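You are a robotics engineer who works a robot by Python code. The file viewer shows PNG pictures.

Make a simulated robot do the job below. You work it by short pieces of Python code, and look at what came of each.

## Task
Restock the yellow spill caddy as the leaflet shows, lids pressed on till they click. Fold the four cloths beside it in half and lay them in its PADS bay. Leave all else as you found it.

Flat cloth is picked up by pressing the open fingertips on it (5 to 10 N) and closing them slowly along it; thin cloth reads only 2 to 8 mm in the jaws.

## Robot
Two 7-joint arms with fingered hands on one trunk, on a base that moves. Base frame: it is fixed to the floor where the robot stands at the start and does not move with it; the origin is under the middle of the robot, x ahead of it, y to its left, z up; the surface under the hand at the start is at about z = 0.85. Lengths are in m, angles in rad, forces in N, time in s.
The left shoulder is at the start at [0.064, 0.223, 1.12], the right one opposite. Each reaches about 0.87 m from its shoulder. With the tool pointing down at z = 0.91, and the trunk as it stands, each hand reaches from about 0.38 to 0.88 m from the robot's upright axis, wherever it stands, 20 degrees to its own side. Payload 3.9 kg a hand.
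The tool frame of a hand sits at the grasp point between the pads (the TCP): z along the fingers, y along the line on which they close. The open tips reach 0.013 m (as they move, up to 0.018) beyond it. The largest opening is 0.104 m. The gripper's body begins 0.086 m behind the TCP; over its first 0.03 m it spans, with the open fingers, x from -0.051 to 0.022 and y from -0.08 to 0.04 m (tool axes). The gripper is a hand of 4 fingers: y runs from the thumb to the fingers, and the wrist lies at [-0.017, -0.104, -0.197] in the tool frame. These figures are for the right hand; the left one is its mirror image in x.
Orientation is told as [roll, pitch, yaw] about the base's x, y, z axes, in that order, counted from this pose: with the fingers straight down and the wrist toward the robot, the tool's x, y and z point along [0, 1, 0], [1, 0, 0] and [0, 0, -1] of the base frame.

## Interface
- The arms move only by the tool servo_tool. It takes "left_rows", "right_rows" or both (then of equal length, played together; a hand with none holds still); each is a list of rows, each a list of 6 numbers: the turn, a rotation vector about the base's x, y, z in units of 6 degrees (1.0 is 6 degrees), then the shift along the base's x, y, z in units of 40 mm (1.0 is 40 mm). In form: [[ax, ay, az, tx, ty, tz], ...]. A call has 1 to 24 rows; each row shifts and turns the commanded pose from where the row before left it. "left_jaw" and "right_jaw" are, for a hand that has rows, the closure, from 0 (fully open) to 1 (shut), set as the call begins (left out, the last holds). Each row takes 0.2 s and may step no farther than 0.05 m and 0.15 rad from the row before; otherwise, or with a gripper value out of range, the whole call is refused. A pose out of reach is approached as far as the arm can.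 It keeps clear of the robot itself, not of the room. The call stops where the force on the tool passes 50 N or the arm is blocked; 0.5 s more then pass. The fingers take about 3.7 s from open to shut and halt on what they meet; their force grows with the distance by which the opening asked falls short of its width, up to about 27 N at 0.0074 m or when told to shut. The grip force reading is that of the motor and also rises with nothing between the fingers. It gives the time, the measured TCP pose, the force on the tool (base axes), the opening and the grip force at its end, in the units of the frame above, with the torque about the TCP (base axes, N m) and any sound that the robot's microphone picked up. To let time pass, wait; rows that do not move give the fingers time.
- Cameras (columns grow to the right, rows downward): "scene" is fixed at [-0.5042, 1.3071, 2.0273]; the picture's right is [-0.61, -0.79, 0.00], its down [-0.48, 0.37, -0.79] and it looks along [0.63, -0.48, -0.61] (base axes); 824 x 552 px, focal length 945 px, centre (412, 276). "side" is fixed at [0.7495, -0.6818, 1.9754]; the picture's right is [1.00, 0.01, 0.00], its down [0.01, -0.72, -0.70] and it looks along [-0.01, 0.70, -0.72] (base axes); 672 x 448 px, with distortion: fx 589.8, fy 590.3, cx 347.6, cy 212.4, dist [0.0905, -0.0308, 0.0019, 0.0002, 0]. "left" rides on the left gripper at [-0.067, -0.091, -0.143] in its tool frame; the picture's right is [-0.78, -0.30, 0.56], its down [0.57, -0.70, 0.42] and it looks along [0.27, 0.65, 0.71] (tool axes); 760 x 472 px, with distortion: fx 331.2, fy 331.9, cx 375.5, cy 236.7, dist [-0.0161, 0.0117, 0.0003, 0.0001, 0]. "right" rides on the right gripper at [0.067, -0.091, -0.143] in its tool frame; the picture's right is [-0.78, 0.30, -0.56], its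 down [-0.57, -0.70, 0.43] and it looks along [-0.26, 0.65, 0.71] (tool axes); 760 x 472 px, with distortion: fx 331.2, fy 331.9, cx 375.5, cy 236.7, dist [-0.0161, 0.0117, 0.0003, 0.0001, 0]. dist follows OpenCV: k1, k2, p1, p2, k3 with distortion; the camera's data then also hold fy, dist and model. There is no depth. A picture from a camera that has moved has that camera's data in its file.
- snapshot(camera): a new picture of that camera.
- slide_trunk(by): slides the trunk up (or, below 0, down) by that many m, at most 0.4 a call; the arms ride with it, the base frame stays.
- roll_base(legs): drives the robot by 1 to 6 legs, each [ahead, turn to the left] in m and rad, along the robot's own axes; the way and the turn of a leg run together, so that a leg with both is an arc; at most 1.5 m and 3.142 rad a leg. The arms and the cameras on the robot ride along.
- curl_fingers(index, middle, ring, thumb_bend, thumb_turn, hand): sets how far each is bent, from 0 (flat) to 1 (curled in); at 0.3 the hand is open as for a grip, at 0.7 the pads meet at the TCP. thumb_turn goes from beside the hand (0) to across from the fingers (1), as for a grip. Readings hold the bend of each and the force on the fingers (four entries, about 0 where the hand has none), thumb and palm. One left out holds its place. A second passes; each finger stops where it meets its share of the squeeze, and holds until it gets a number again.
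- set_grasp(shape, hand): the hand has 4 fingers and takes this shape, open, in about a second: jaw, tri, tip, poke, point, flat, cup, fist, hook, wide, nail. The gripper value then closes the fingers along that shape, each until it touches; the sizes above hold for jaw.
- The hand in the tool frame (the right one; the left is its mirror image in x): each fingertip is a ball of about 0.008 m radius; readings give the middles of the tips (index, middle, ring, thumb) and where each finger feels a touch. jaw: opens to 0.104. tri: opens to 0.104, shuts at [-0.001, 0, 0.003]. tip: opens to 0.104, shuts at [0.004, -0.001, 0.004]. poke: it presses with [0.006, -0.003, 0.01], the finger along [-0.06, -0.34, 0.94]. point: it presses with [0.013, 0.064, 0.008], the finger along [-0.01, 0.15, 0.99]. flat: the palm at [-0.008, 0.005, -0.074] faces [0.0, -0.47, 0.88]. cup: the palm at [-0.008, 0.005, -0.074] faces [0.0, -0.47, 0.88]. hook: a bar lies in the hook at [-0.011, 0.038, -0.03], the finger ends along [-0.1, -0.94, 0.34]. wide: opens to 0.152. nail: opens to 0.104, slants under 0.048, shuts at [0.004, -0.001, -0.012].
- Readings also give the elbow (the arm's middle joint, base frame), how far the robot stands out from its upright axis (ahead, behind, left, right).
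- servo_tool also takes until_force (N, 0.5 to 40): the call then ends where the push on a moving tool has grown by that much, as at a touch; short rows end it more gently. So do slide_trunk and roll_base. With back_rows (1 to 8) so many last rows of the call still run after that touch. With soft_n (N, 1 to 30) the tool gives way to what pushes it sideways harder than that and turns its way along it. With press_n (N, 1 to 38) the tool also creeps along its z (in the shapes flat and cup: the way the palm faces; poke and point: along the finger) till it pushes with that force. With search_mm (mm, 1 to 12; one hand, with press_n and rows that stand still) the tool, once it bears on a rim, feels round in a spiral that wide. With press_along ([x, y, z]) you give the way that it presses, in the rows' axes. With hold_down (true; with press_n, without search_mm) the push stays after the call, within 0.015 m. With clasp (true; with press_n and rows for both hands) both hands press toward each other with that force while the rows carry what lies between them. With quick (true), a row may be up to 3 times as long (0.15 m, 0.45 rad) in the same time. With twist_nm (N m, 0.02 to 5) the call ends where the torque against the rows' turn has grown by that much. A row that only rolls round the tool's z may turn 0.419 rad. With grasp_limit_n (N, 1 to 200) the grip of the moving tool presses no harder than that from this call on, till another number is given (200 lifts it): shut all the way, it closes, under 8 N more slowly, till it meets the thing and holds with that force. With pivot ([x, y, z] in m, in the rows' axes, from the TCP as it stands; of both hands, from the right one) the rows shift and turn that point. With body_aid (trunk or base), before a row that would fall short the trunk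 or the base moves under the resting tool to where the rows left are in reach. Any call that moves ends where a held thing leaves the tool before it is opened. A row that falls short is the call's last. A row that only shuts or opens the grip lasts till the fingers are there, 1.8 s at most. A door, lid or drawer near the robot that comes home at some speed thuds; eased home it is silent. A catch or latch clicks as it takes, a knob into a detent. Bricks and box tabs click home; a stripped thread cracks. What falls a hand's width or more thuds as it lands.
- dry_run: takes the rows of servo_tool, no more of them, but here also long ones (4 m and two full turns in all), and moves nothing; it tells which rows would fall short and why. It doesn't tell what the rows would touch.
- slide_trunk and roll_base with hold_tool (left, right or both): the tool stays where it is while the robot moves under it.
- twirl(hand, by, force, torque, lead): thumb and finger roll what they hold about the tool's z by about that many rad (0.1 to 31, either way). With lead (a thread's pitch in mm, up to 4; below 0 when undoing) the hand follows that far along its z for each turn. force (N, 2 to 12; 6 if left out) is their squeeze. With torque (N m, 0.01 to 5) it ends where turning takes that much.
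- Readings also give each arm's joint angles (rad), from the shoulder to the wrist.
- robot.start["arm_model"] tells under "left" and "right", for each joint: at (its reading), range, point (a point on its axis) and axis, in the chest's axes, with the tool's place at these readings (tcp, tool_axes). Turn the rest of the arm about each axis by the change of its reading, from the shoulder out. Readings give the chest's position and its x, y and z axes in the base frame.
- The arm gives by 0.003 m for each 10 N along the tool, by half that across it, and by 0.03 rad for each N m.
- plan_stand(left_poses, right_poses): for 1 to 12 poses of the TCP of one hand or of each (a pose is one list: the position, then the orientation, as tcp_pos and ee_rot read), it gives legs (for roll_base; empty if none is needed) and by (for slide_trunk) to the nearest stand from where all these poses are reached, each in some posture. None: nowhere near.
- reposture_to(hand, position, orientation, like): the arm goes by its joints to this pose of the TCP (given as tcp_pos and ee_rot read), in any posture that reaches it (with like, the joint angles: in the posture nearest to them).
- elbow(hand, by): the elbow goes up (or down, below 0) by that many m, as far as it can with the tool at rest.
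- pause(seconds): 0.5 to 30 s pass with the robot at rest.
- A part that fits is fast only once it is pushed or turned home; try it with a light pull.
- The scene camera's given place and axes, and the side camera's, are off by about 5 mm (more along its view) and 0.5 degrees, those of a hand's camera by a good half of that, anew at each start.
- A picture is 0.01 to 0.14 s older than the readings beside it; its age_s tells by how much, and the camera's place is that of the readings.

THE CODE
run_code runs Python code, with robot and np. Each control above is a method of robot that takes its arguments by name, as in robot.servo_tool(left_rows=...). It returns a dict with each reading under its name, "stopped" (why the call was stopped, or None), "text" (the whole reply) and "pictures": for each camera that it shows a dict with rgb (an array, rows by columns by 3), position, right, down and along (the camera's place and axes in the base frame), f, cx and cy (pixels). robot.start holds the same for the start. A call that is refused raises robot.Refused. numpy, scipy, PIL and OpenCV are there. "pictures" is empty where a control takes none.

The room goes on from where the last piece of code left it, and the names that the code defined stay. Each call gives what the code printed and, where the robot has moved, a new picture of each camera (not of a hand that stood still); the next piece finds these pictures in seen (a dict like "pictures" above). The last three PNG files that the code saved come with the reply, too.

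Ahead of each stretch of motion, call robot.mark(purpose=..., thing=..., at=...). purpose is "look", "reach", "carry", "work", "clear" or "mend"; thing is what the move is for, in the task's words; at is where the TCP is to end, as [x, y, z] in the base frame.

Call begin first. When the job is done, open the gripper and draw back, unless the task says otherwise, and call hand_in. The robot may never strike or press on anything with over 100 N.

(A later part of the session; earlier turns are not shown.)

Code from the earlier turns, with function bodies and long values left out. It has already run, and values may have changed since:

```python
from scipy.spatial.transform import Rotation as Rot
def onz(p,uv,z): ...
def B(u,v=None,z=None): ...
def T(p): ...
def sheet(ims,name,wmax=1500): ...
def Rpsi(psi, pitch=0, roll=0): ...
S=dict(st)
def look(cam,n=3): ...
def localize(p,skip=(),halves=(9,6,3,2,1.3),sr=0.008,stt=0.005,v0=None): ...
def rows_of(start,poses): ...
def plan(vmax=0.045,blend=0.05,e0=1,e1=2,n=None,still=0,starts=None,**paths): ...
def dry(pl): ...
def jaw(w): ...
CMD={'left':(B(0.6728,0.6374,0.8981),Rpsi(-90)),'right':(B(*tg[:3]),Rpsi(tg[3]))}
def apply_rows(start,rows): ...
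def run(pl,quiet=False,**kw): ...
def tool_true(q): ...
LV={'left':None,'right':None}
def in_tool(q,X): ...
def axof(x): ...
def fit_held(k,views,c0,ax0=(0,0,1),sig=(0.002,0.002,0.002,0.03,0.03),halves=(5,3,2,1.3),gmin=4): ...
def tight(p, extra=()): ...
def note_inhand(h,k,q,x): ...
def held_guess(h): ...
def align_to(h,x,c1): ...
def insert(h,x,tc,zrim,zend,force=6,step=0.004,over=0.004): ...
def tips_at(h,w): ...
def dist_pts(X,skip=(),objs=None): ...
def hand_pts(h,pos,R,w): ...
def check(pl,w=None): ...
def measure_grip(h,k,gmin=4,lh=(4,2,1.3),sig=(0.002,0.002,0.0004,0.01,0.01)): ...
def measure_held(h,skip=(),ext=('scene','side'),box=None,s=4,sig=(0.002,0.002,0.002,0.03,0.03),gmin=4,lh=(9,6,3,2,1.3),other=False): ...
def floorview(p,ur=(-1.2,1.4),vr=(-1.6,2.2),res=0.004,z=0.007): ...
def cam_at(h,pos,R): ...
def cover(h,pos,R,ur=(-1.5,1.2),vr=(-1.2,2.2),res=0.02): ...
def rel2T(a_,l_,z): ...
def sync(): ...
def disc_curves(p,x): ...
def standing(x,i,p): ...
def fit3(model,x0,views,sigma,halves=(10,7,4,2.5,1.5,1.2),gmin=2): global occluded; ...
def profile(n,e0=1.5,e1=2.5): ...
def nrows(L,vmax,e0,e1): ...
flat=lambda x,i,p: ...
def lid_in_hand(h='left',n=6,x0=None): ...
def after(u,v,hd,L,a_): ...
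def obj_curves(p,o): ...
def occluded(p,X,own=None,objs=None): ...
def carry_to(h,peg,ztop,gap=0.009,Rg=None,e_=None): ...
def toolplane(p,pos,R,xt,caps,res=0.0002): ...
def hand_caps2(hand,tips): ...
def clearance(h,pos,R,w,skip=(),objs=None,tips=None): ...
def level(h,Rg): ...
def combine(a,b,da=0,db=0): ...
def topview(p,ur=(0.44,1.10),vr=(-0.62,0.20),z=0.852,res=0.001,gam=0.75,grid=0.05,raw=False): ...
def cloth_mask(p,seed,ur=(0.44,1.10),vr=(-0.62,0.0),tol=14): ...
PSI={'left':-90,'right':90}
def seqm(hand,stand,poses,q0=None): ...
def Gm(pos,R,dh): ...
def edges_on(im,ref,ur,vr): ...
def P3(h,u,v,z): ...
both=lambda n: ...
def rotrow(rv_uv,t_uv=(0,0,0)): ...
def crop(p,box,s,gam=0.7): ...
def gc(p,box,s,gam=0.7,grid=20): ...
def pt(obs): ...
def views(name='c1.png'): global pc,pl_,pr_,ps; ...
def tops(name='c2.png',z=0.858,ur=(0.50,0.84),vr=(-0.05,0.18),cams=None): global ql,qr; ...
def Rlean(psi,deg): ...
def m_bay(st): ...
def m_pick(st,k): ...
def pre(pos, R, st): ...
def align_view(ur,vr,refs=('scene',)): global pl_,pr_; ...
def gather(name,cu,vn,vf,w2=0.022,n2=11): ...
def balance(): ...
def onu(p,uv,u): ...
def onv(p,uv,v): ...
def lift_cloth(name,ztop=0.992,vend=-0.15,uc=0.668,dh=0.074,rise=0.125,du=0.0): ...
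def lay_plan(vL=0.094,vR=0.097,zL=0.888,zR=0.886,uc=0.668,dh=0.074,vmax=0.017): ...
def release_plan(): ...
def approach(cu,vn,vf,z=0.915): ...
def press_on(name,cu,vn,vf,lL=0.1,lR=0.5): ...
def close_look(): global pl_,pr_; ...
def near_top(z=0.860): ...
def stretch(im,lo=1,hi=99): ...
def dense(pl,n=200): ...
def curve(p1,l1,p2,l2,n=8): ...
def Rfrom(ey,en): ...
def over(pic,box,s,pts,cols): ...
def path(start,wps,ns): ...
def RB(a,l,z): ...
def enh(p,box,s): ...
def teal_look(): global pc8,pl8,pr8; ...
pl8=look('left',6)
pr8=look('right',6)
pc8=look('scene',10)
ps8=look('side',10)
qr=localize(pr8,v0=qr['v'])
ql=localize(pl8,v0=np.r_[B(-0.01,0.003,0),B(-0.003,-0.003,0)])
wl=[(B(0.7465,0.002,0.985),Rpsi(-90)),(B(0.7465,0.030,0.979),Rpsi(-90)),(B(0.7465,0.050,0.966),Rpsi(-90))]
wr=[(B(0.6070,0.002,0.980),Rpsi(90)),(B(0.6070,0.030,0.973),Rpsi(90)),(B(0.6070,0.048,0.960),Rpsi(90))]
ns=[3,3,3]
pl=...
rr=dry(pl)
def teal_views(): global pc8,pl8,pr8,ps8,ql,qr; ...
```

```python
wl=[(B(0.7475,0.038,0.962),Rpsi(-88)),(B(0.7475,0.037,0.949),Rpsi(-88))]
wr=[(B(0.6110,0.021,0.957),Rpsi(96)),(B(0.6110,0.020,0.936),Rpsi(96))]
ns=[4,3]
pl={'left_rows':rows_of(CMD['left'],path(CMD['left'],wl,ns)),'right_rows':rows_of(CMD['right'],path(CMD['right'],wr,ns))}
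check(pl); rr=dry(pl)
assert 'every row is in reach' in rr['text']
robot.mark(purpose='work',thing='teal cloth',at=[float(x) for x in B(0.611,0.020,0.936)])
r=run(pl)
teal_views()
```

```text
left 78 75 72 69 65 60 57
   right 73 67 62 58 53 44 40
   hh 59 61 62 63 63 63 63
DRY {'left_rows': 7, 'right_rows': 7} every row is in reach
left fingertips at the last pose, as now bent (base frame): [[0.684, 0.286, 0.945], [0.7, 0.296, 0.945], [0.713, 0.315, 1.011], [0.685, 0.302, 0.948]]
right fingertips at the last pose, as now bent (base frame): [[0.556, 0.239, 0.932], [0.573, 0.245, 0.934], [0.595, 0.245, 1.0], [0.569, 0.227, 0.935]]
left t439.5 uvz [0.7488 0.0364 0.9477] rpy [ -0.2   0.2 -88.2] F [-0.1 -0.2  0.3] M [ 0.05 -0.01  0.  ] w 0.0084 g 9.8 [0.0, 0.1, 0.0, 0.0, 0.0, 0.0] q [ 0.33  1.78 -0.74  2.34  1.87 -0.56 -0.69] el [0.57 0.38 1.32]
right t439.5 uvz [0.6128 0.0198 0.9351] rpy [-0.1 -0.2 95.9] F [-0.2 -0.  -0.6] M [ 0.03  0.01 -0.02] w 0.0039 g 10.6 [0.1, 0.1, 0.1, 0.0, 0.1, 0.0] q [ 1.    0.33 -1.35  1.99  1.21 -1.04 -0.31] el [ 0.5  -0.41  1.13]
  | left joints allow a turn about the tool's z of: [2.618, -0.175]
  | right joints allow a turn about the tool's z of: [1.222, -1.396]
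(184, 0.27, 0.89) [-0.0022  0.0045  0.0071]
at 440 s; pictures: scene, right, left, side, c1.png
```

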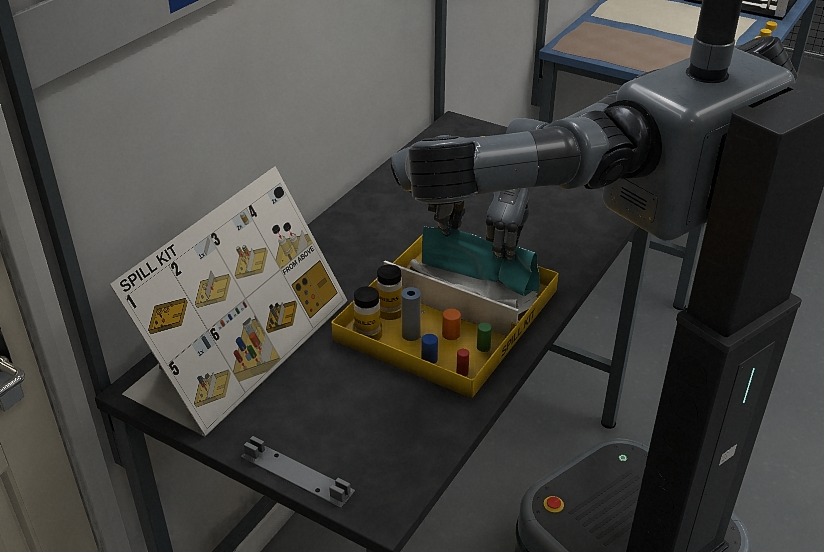

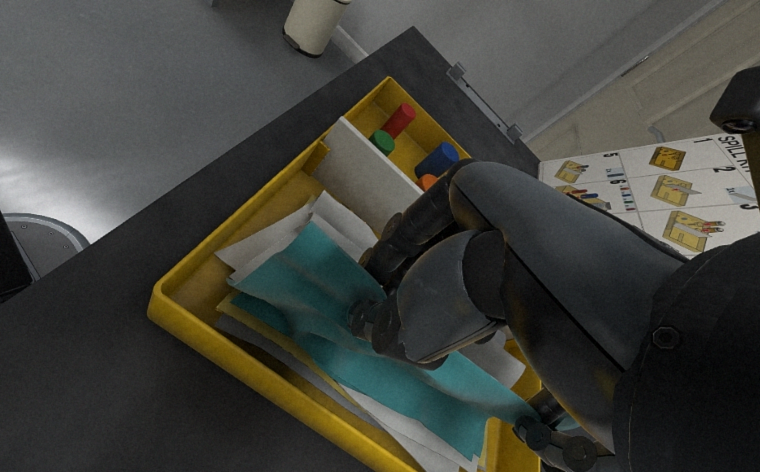

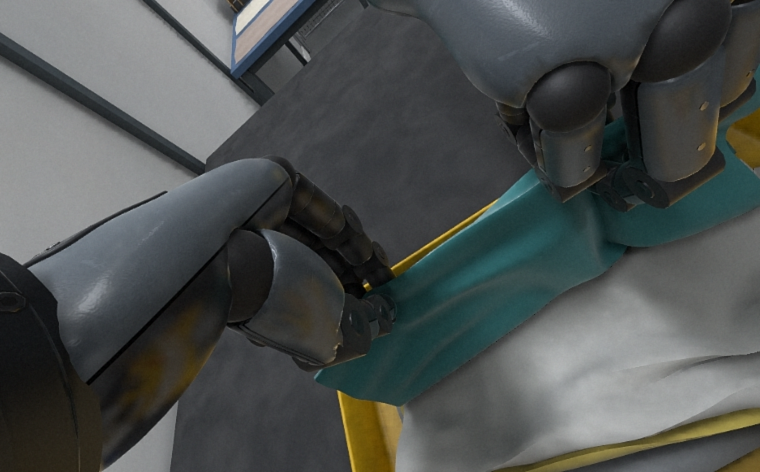

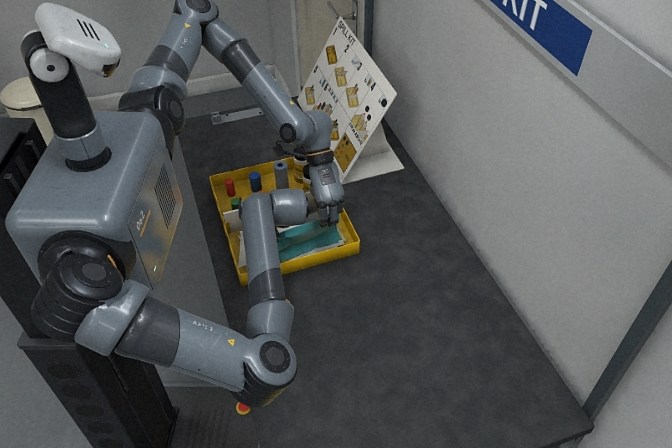

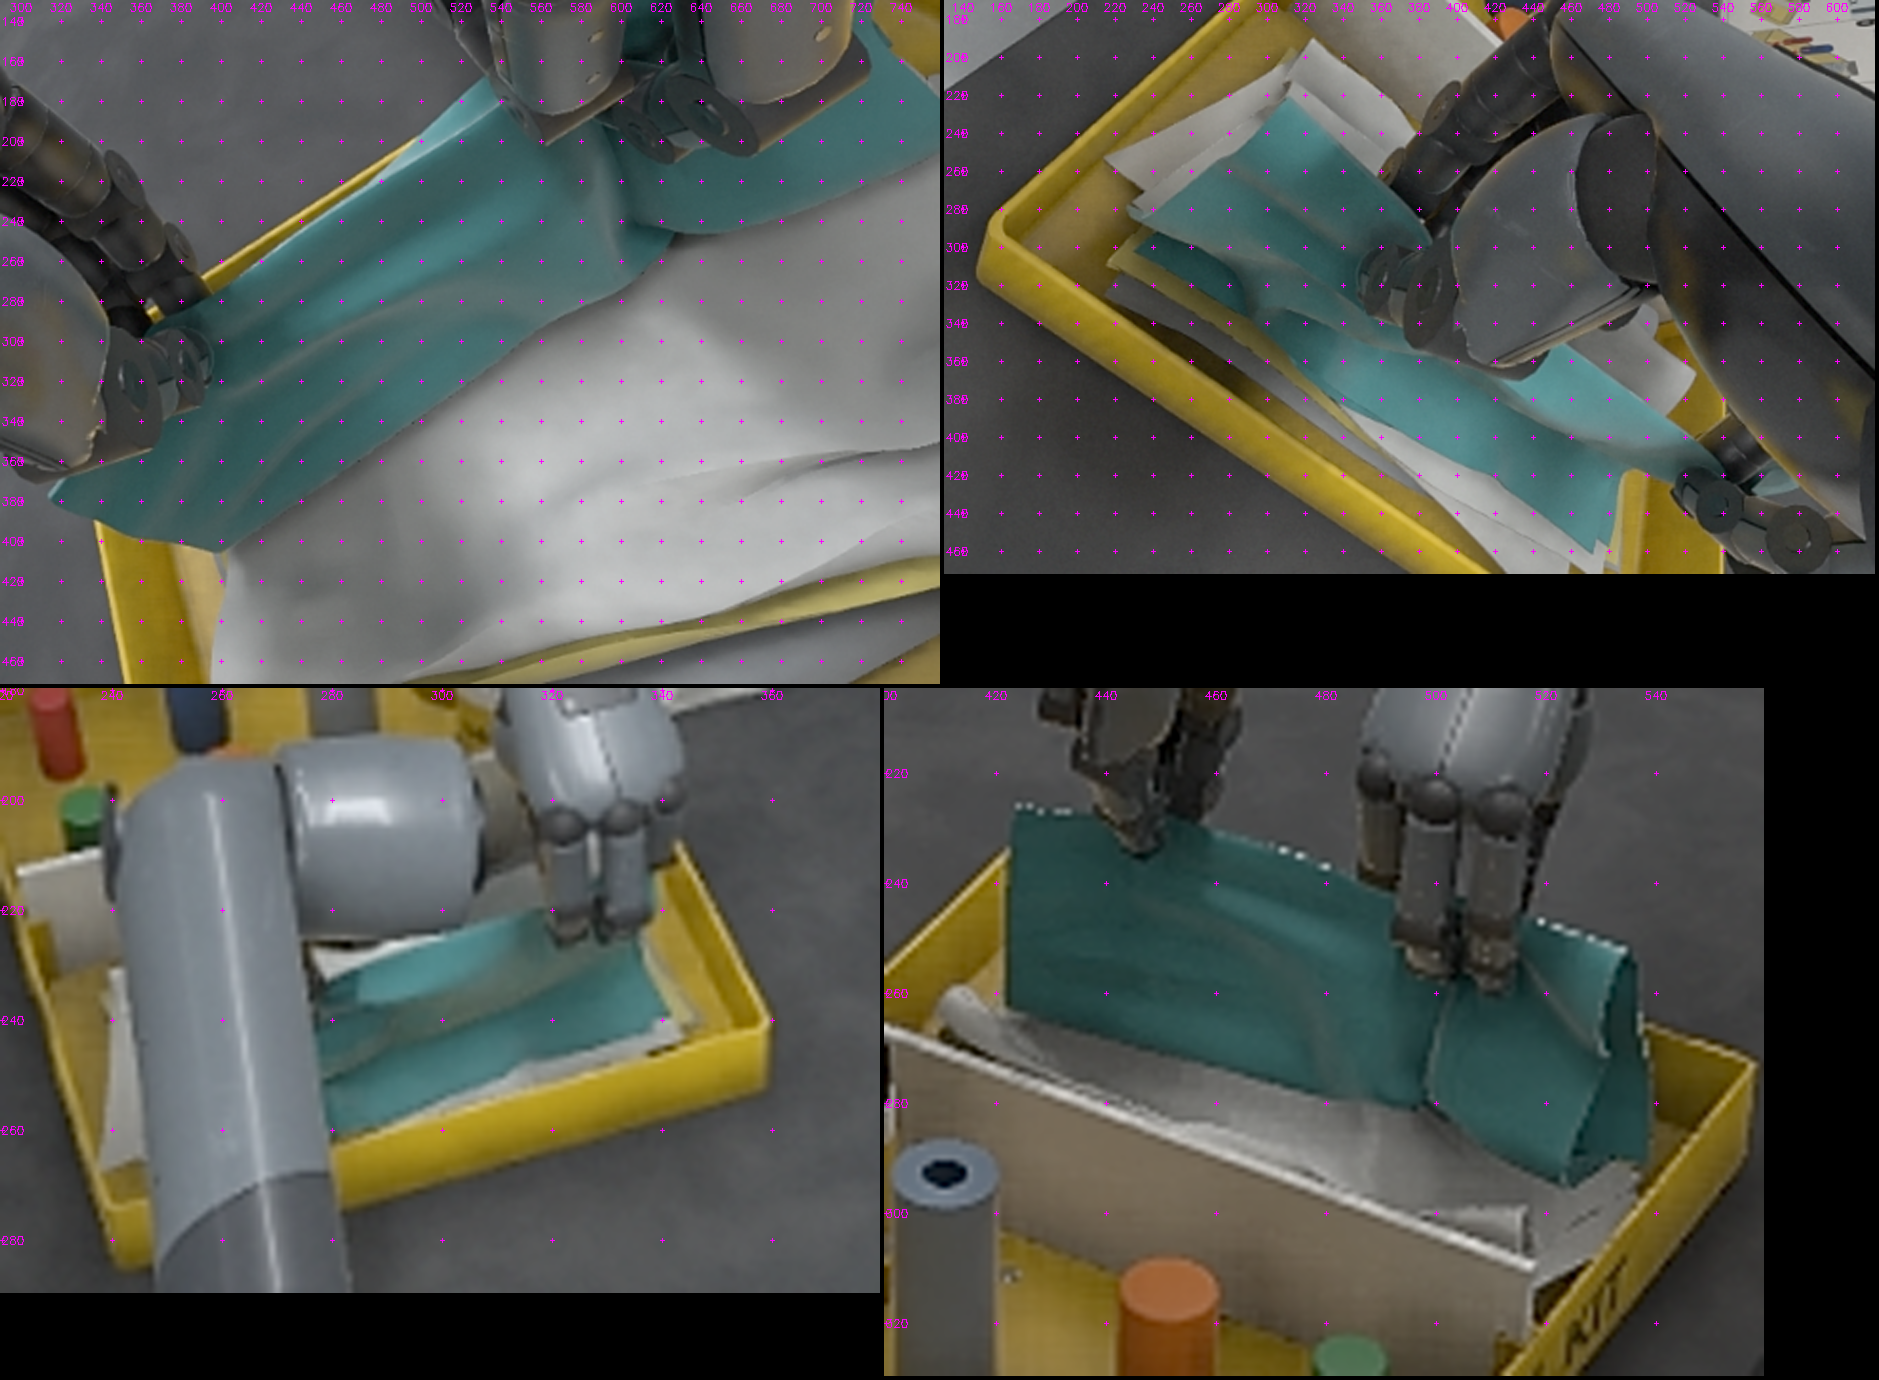

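```python
print('short near'); s1=pt([(qr,(225.5,280)),(pc8,(538.5,291.5))])
print('long near',[T(onz(qr,(230,301),z)).round(4) for z in (0.858,0.862,0.866)])
print('far',T(onz(qr,(471,461),0.863)),T(onz(qr,(481,456),0.863)))
wl=[(B(0.7475,0.070,0.934),Rpsi(-89)),(B(0.7475,0.098,0.906),Rpsi(-90))]
wr=[(B(0.6100,0.058,0.922),Rpsi(94)),(B(0.6090,0.086,0.897),Rpsi(92))]
pl=plan(vmax=0.014,e0=2,e1=3,blend=0.03,left=wl,right=wr)
check(pl); rr=dry(pl)
for i in range(len(pl['left_rows'])):
    a_=T(apply_rows(CMD['left'],pl['left_rows'][:i+1])[0]); b_=T(apply_rows(CMD['right'],pl['right_rows'][:i+1])[0]); print(i,a_,b_,round(np.linalg.norm(a_-b_),4),round(np.hypot(b_[1]+0.0045-0.022,b_[2]+0.007-0.865),4))
```

```text
short near
[0.5425 0.019  0.8649] [[-0.1, -0.1], [-0.5, -0.1]]
long near [array([0.5535, 0.0124, 0.858 ]), array([0.5535, 0.0109, 0.862 ]), array([0.5535, 0.0093, 0.866 ])]
far [0.779  0.0202 0.863 ] [0.7891 0.0286 0.863 ]
   left 58 59 62 57 46 36 28 23 21
   right 41 44 50 55 45 34 26 21 19:div
   hh 63 63 64 64 64 64 64 64 64
DRY {'left_rows': 9, 'right_rows': 9} every row is in reach
left fingertips at the last pose, as now bent (base frame): [[0.662, 0.344, 0.901], [0.679, 0.352, 0.902], [0.692, 0.371, 0.968], [0.663, 0.359, 0.904]]
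right fingertips at the last pose, as now bent (base frame): [[0.531, 0.301, 0.892], [0.549, 0.306, 0.894], [0.57, 0.304, 0.96], [0.543, 0.288, 0.895]]
0 [0.7475 0.0405 0.9474] [0.6109 0.0237 0.9346] 0.1382 0.0769
1 [0.7475 0.0476 0.9442] [0.6107 0.0312 0.9319] 0.1383 0.0751
2 [0.7475 0.0581 0.9393] [0.6104 0.0424 0.9277] 0.1385 0.074
3 [0.7475 0.068  0.9333] [0.6101 0.0532 0.9226] 0.1386 0.0738
4 [0.7475 0.0772 0.9263] [0.6098 0.0633 0.9164] 0.1388 0.0742
5 [0.7475 0.0857 0.9183] [0.6095 0.0726 0.9089] 0.139 0.0751
6 [0.7475 0.0918 0.9122] [0.6092 0.0793 0.903 ] 0.1391 0.0764
7 [0.7475 0.0959 0.9081] [0.6091 0.0838 0.899 ] 0.1393 0.0779
8 [0.7475 0.098  0.906 ] [0.609 0.086 0.897] 0.1393 0.0788
at 440 s; pictures: scene, side
```

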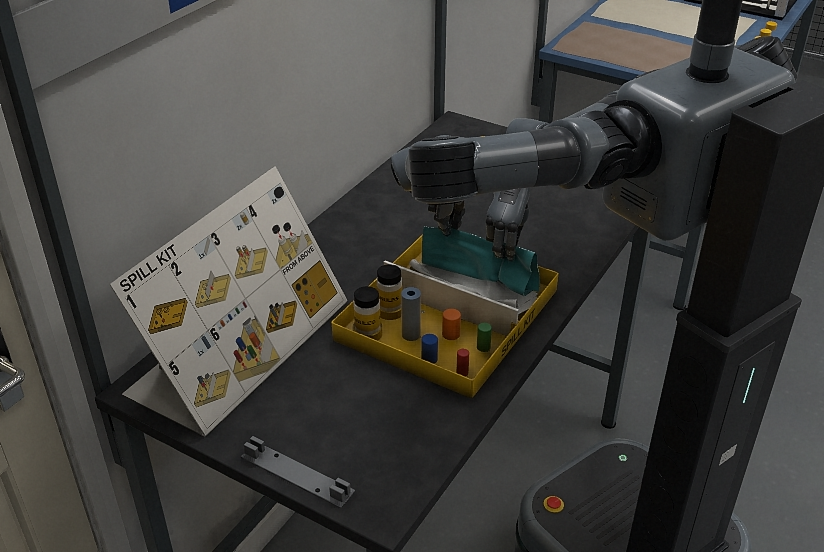

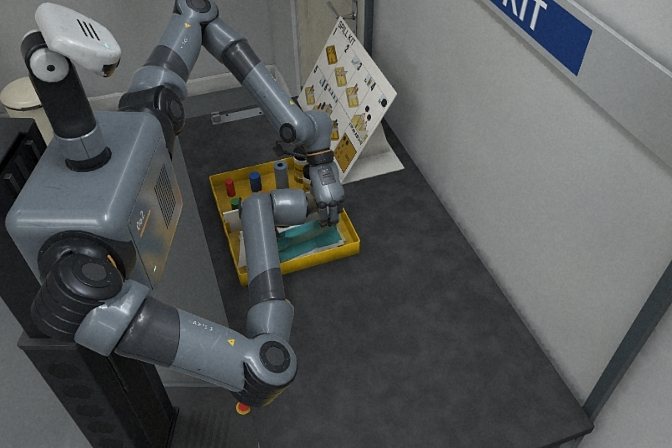

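```python
robot.mark(purpose='work',thing='teal cloth',at=[float(x) for x in B(0.609,0.086,0.897)])
r=run(pl)
teal_views()
pl_,pr_,ps,pc=pl8,pr8,ps8,pc8
LV['right']=qr
tops(z=0.864)
```

```text
left t442.0 uvz [0.7483 0.0977 0.9052] rpy [ -0.2   0.1 -89.7] F [-0.1 -0.5  0.4] M [ 0.09 -0.02 -0.02] w 0.0084 g 9.8 [0.0, 0.0, 0.0, 0.0, 0.0, 0.0] q [ 0.21  1.82 -0.76  2.21  2.14 -0.53 -1.1 ] el [0.56 0.38 1.33]
right t442.0 uvz [0.6106 0.0854 0.896 ] rpy [ 0.1 -0.1 92. ] F [-0.1  0.  -0.4] M [ 0.02 -0.02  0.01] w 0.0039 g 10.3 [0.0, 0.1, 0.0, 0.0, 0.0, 0.0] q [ 0.97  0.12 -1.45  1.79  1.05 -0.96 -0.19] el [ 0.51 -0.35  1.11]
  | left joints allow a turn about the tool's z of: [2.793, -0.175]
  | right joints allow a turn about the tool's z of: [1.396, -1.047]
(156, 0.32, 0.87) [-0.0029  0.0054  0.0081]
left (7, 0.89, 0.14) true-told [0. 0. 0.]
right (156, 0.32, 0.87) true-told [-0.0029  0.0054  0.0081]
at 442 s; pictures: scene, right, left, side, c1.png, c2.png
```

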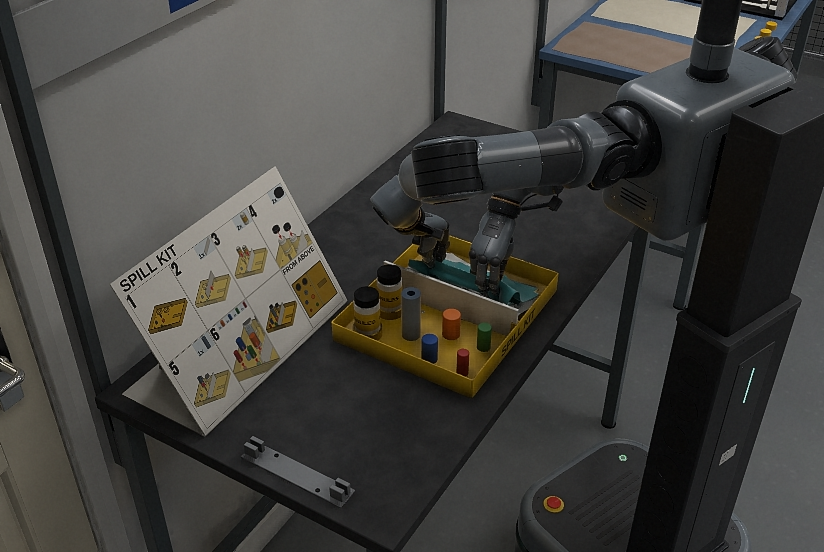

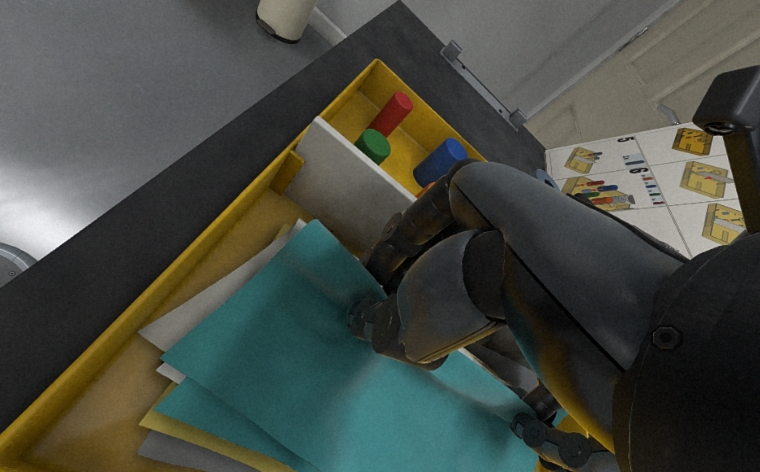

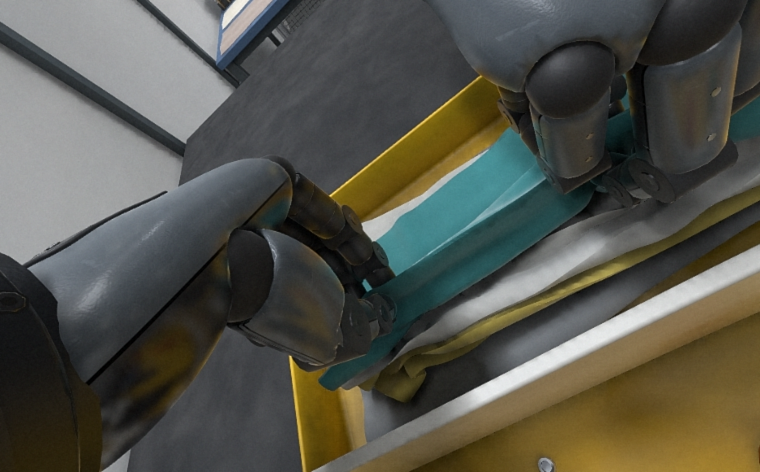

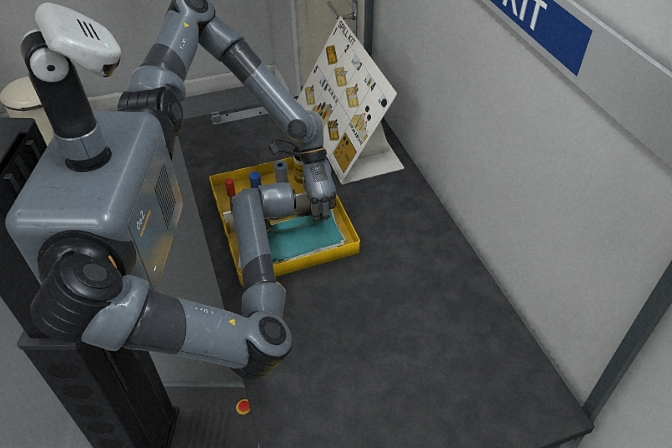

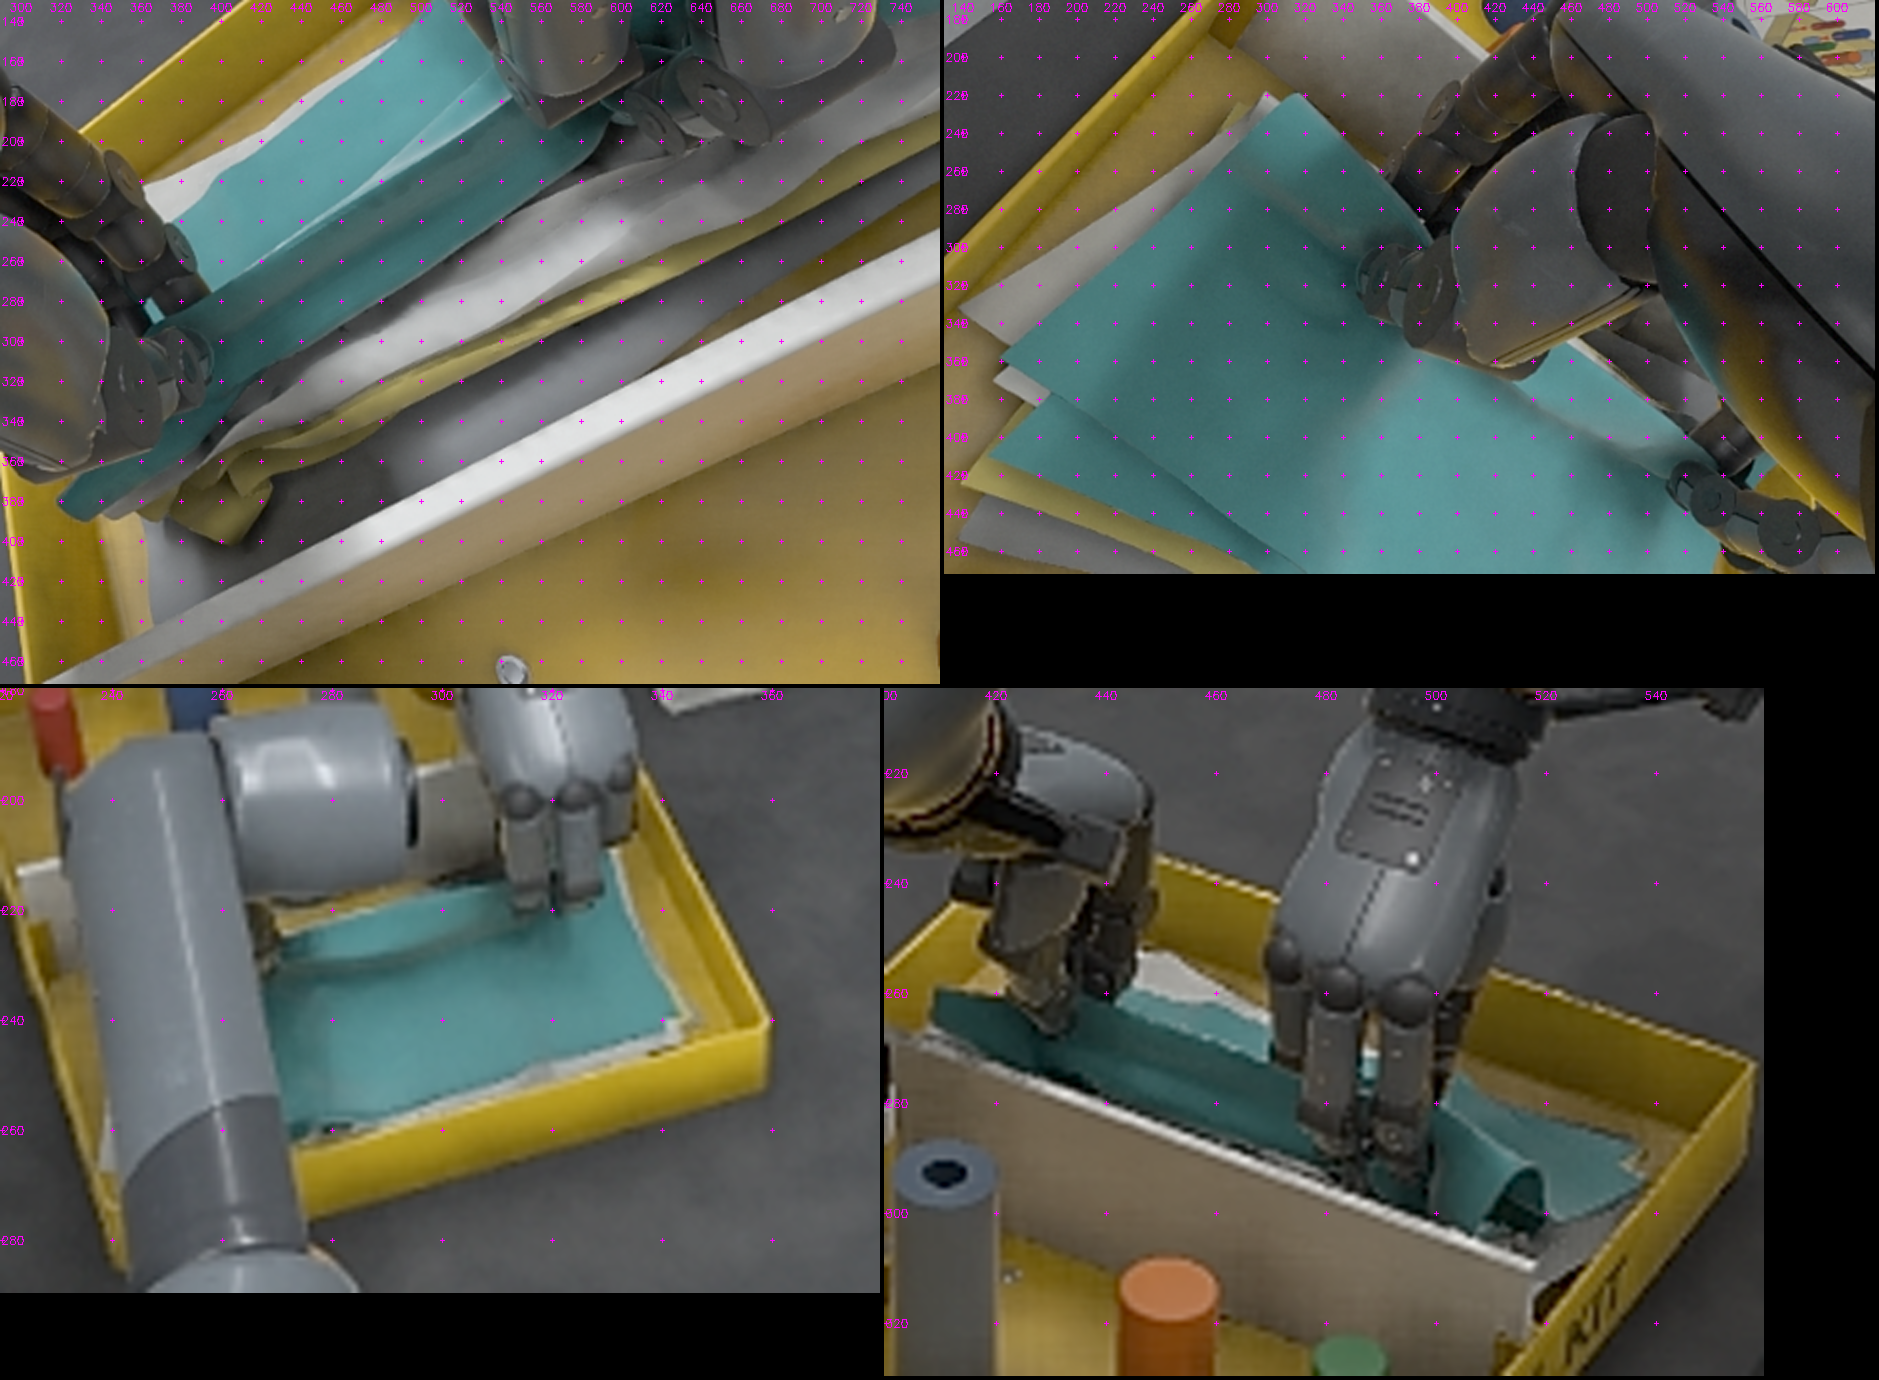

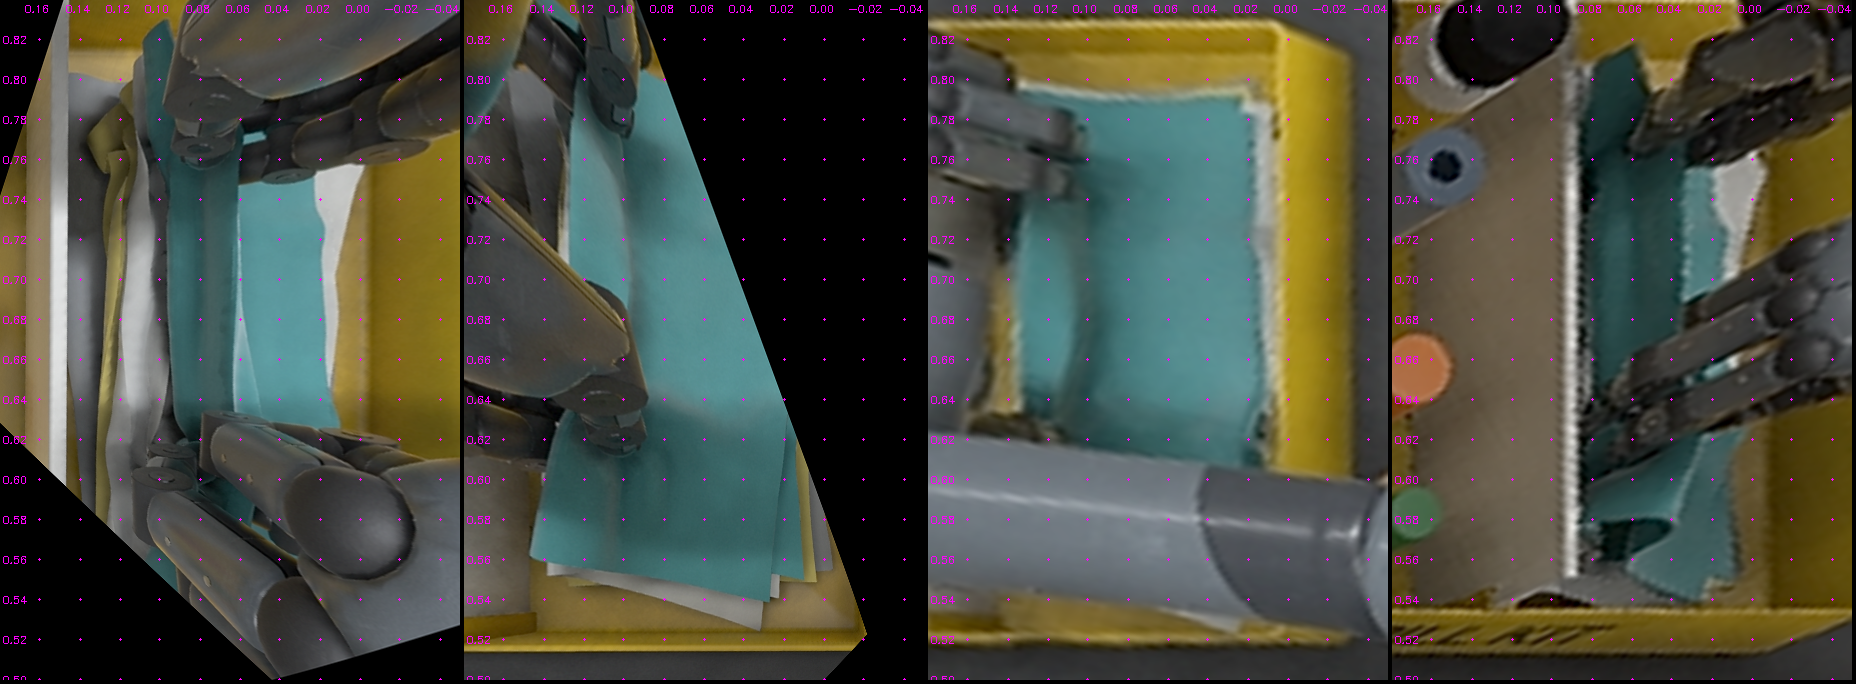

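```python
pl=release_plan(); check(pl,{'left':0.022,'right':0.02}); rr=dry(pl)
for i in range(len(pl['left_rows'])):
    a_=T(apply_rows(CMD['left'],pl['left_rows'][:i+1])[0]); b_=T(apply_rows(CMD['right'],pl['right_rows'][:i+1])[0]); print(i,a_,b_)
print('fold near'); f1=pt([(qr,(316,219)),(pc8,(515.5,291.5))])
print(S['left_fingertips'],S['right_fingertips'])
print([T(np.array(x)) for x in S['left_fingertips']],[T(np.array(x)) for x in S['right_fingertips']])
```

```text
left 18:div 19:div 20:div 20:div 21 22 24 35 48 55
   right 18:div 19:div 21 22 25 25 27 37 49 55
   hh 63 62 60 60 60 60 60 60 60 60
DRY {'left_rows': 10, 'right_rows': 10} every row is in reach
left fingertips at the last pose, as now bent (base frame): [[0.658, 0.348, 0.972], [0.675, 0.357, 0.973], [0.692, 0.367, 1.04], [0.66, 0.363, 0.977]]
right fingertips at the last pose, as now bent (base frame): [[0.531, 0.306, 0.966], [0.549, 0.311, 0.967], [0.573, 0.301, 1.031], [0.543, 0.294, 0.966]]
0 [0.7468 0.098  0.905 ] [0.6097 0.086  0.896 ]
1 [0.7462 0.098  0.904 ] [0.6103 0.086  0.895 ]
2 [0.7455 0.098  0.903 ] [0.611 0.086 0.894]
3 [0.7455 0.0985 0.9077] [0.611  0.0865 0.8987]
4 [0.7455 0.0999 0.917 ] [0.611  0.0879 0.908 ]
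5 [0.7455 0.105  0.9301] [0.611  0.093  0.9211]
6 [0.7455 0.1095 0.9434] [0.611  0.0975 0.9344]
7 [0.7455 0.1083 0.9574] [0.611  0.0963 0.9484]
8 [0.7455 0.1048 0.9711] [0.611  0.0928 0.9621]
9 [0.7455 0.103  0.978 ] [0.611 0.091 0.969]
fold near
[0.5571 0.1025 0.9163] [[-0.3, -0.1], [-1.1, -0.5]]
[[-0.0076, 0.0103, 0.0027], [0.0113, 0.0074, 0.0017], [0.0302, -0.0051, -0.064], [-0.001, -0.0047, -0.0007]] [[0.0069, 0.0081, 0.0039], [-0.0108, 0.0062, 0.0026], [-0.0306, -0.0034, -0.0644], [0.0004, -0.0085, 0.0009]]
[array([-0.0035,  0.0123,  0.0027]), array([0.0132, 0.0029, 0.0017]), array([ 0.0264, -0.0154, -0.064 ]), array([-0.0026, -0.004 , -0.0007])] [array([0.0093, 0.0051, 0.0039]), array([-0.0079,  0.0096,  0.0026]), array([-0.0298,  0.0076, -0.0644]), array([-0.0026, -0.0081,  0.0009])]
at 442 s; pictures: scene, side
```

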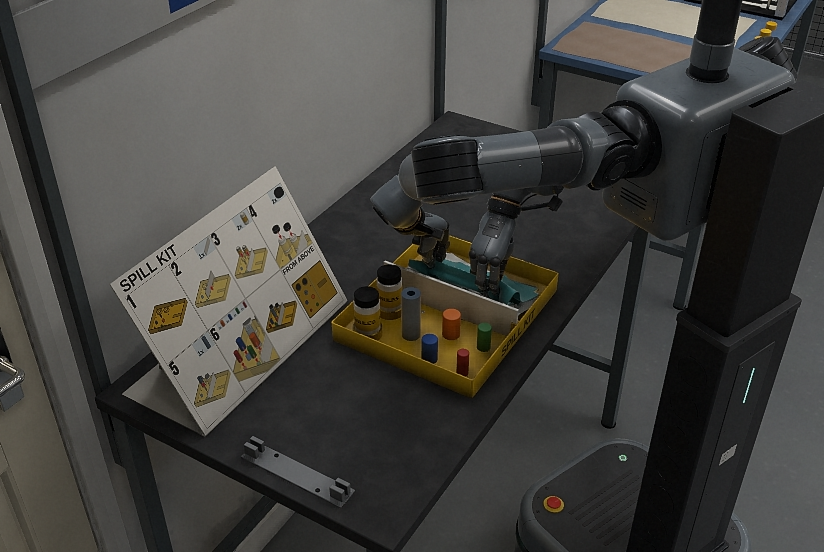

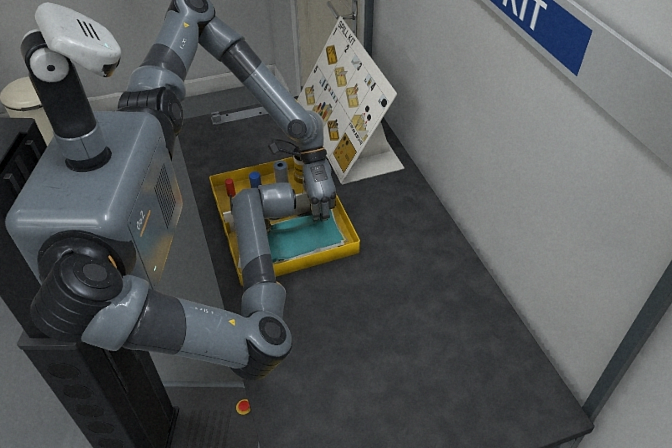

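```python
out=[]
for h in PSI:
    p_,R_=CMD[h]; Q_=Rot.from_rotvec(B(np.radians(9),0,0)).as_matrix()@R_; s_=-0.002 if h=='left' else 0.002
    a={h+'_rows':rows_of(CMD[h],[(p_+B(s_*(i+1)/3,0,-0.001*(i+1)),Rot.from_rotvec(B(np.radians(9*(i+1)/3),0,0)).as_matrix()@R_) for i in range(3)])}
    p1=p_+B(s_,0,-0.003); k_=0.0 if h=='left' else 0.004
    b=plan(n=8,e0=2,e1=1,starts={h:(p1,Q_)},**{h:[(p1+B(0,0.006+k_,0.016),Q_,0.01),(p1+B(0,0.019+k_,0.038),Q_,0.015),(p1+B(0.0,0.008+k_,0.085),Q_)]})
    out.append({h+'_rows':a[h+'_rows']+b[h+'_rows']})
pl=combine(*out); check(pl,{'left':0.022,'right':0.02}); rr=dry(pl)
assert 'every row is in reach' in rr['text']
robot.mark(purpose='clear',thing='teal cloth',at=[float(x) for x in apply_rows(CMD['right'],pl['right_rows'])[0]])
r=run(pl,left_jaw=jaw(0.022),right_jaw=jaw(0.02))
teal_views()
pl_,pr_,ps,pc=pl8,pr8,ps8,pc8
LV['right']=qr
tops(z=0.864)
```

```text
left 18:div 19:div 21 19:div 18:div 18:div 19:div 30 43 56 63
   right 18:div 20:div 22 20:div 20:div 17:div 18:div 28 39 52 58
   hh 63 62 60 60 60 60 60 60 60 60 60
DRY {'left_rows': 11, 'right_rows': 11} every row is in reach
left fingertips at the last pose, as now bent (base frame): [[0.657, 0.351, 0.982], [0.674, 0.36, 0.983], [0.691, 0.369, 1.05], [0.659, 0.366, 0.987]]
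right fingertips at the last pose, as now bent (base frame): [[0.529, 0.313, 0.976], [0.546, 0.318, 0.977], [0.571, 0.306, 1.041], [0.541, 0.3, 0.976]]
left t444.8 uvz [0.7471 0.1057 0.9872] rpy [ -0.1   8.9 -90. ] F [-0.3 -0.2  0. ] M [ 0.02 -0.05  0.  ] w 0.0234 g 0.0 [0.1, 0.1, 0.0, 0.0, 0.0, 0.0] q [ 0.36  2.04 -0.7   2.36  2.14 -0.66 -0.88] el [0.54 0.37 1.39]
right t444.8 uvz [0.6126 0.0971 0.9789] rpy [-0.4 -9.  92.1] F [ 0.   0.1 -0.6] M [0.04 0.04 0.  ] w 0.0183 g 0.0 [0.1, 0.0, 0.1, 0.0, 0.0, 0.1] q [ 0.99  0.18 -1.31  1.94  1.13 -0.96 -0.18] el [ 0.51 -0.36  1.12]
  | left joints allow a turn about the tool's z of: [2.618, -0.349]
  | right joints allow a turn about the tool's z of: [0.873, -1.396]
(225, 0.24, 0.88) [-0.0023  0.0028  0.0082]
left (31, 0.73, 0.29) true-told [0. 0. 0.]
right (225, 0.24, 0.88) true-told [-0.0023  0.0028  0.0082]
at 445 s; pictures: scene, right, left, side, c1.png, c2.png
```

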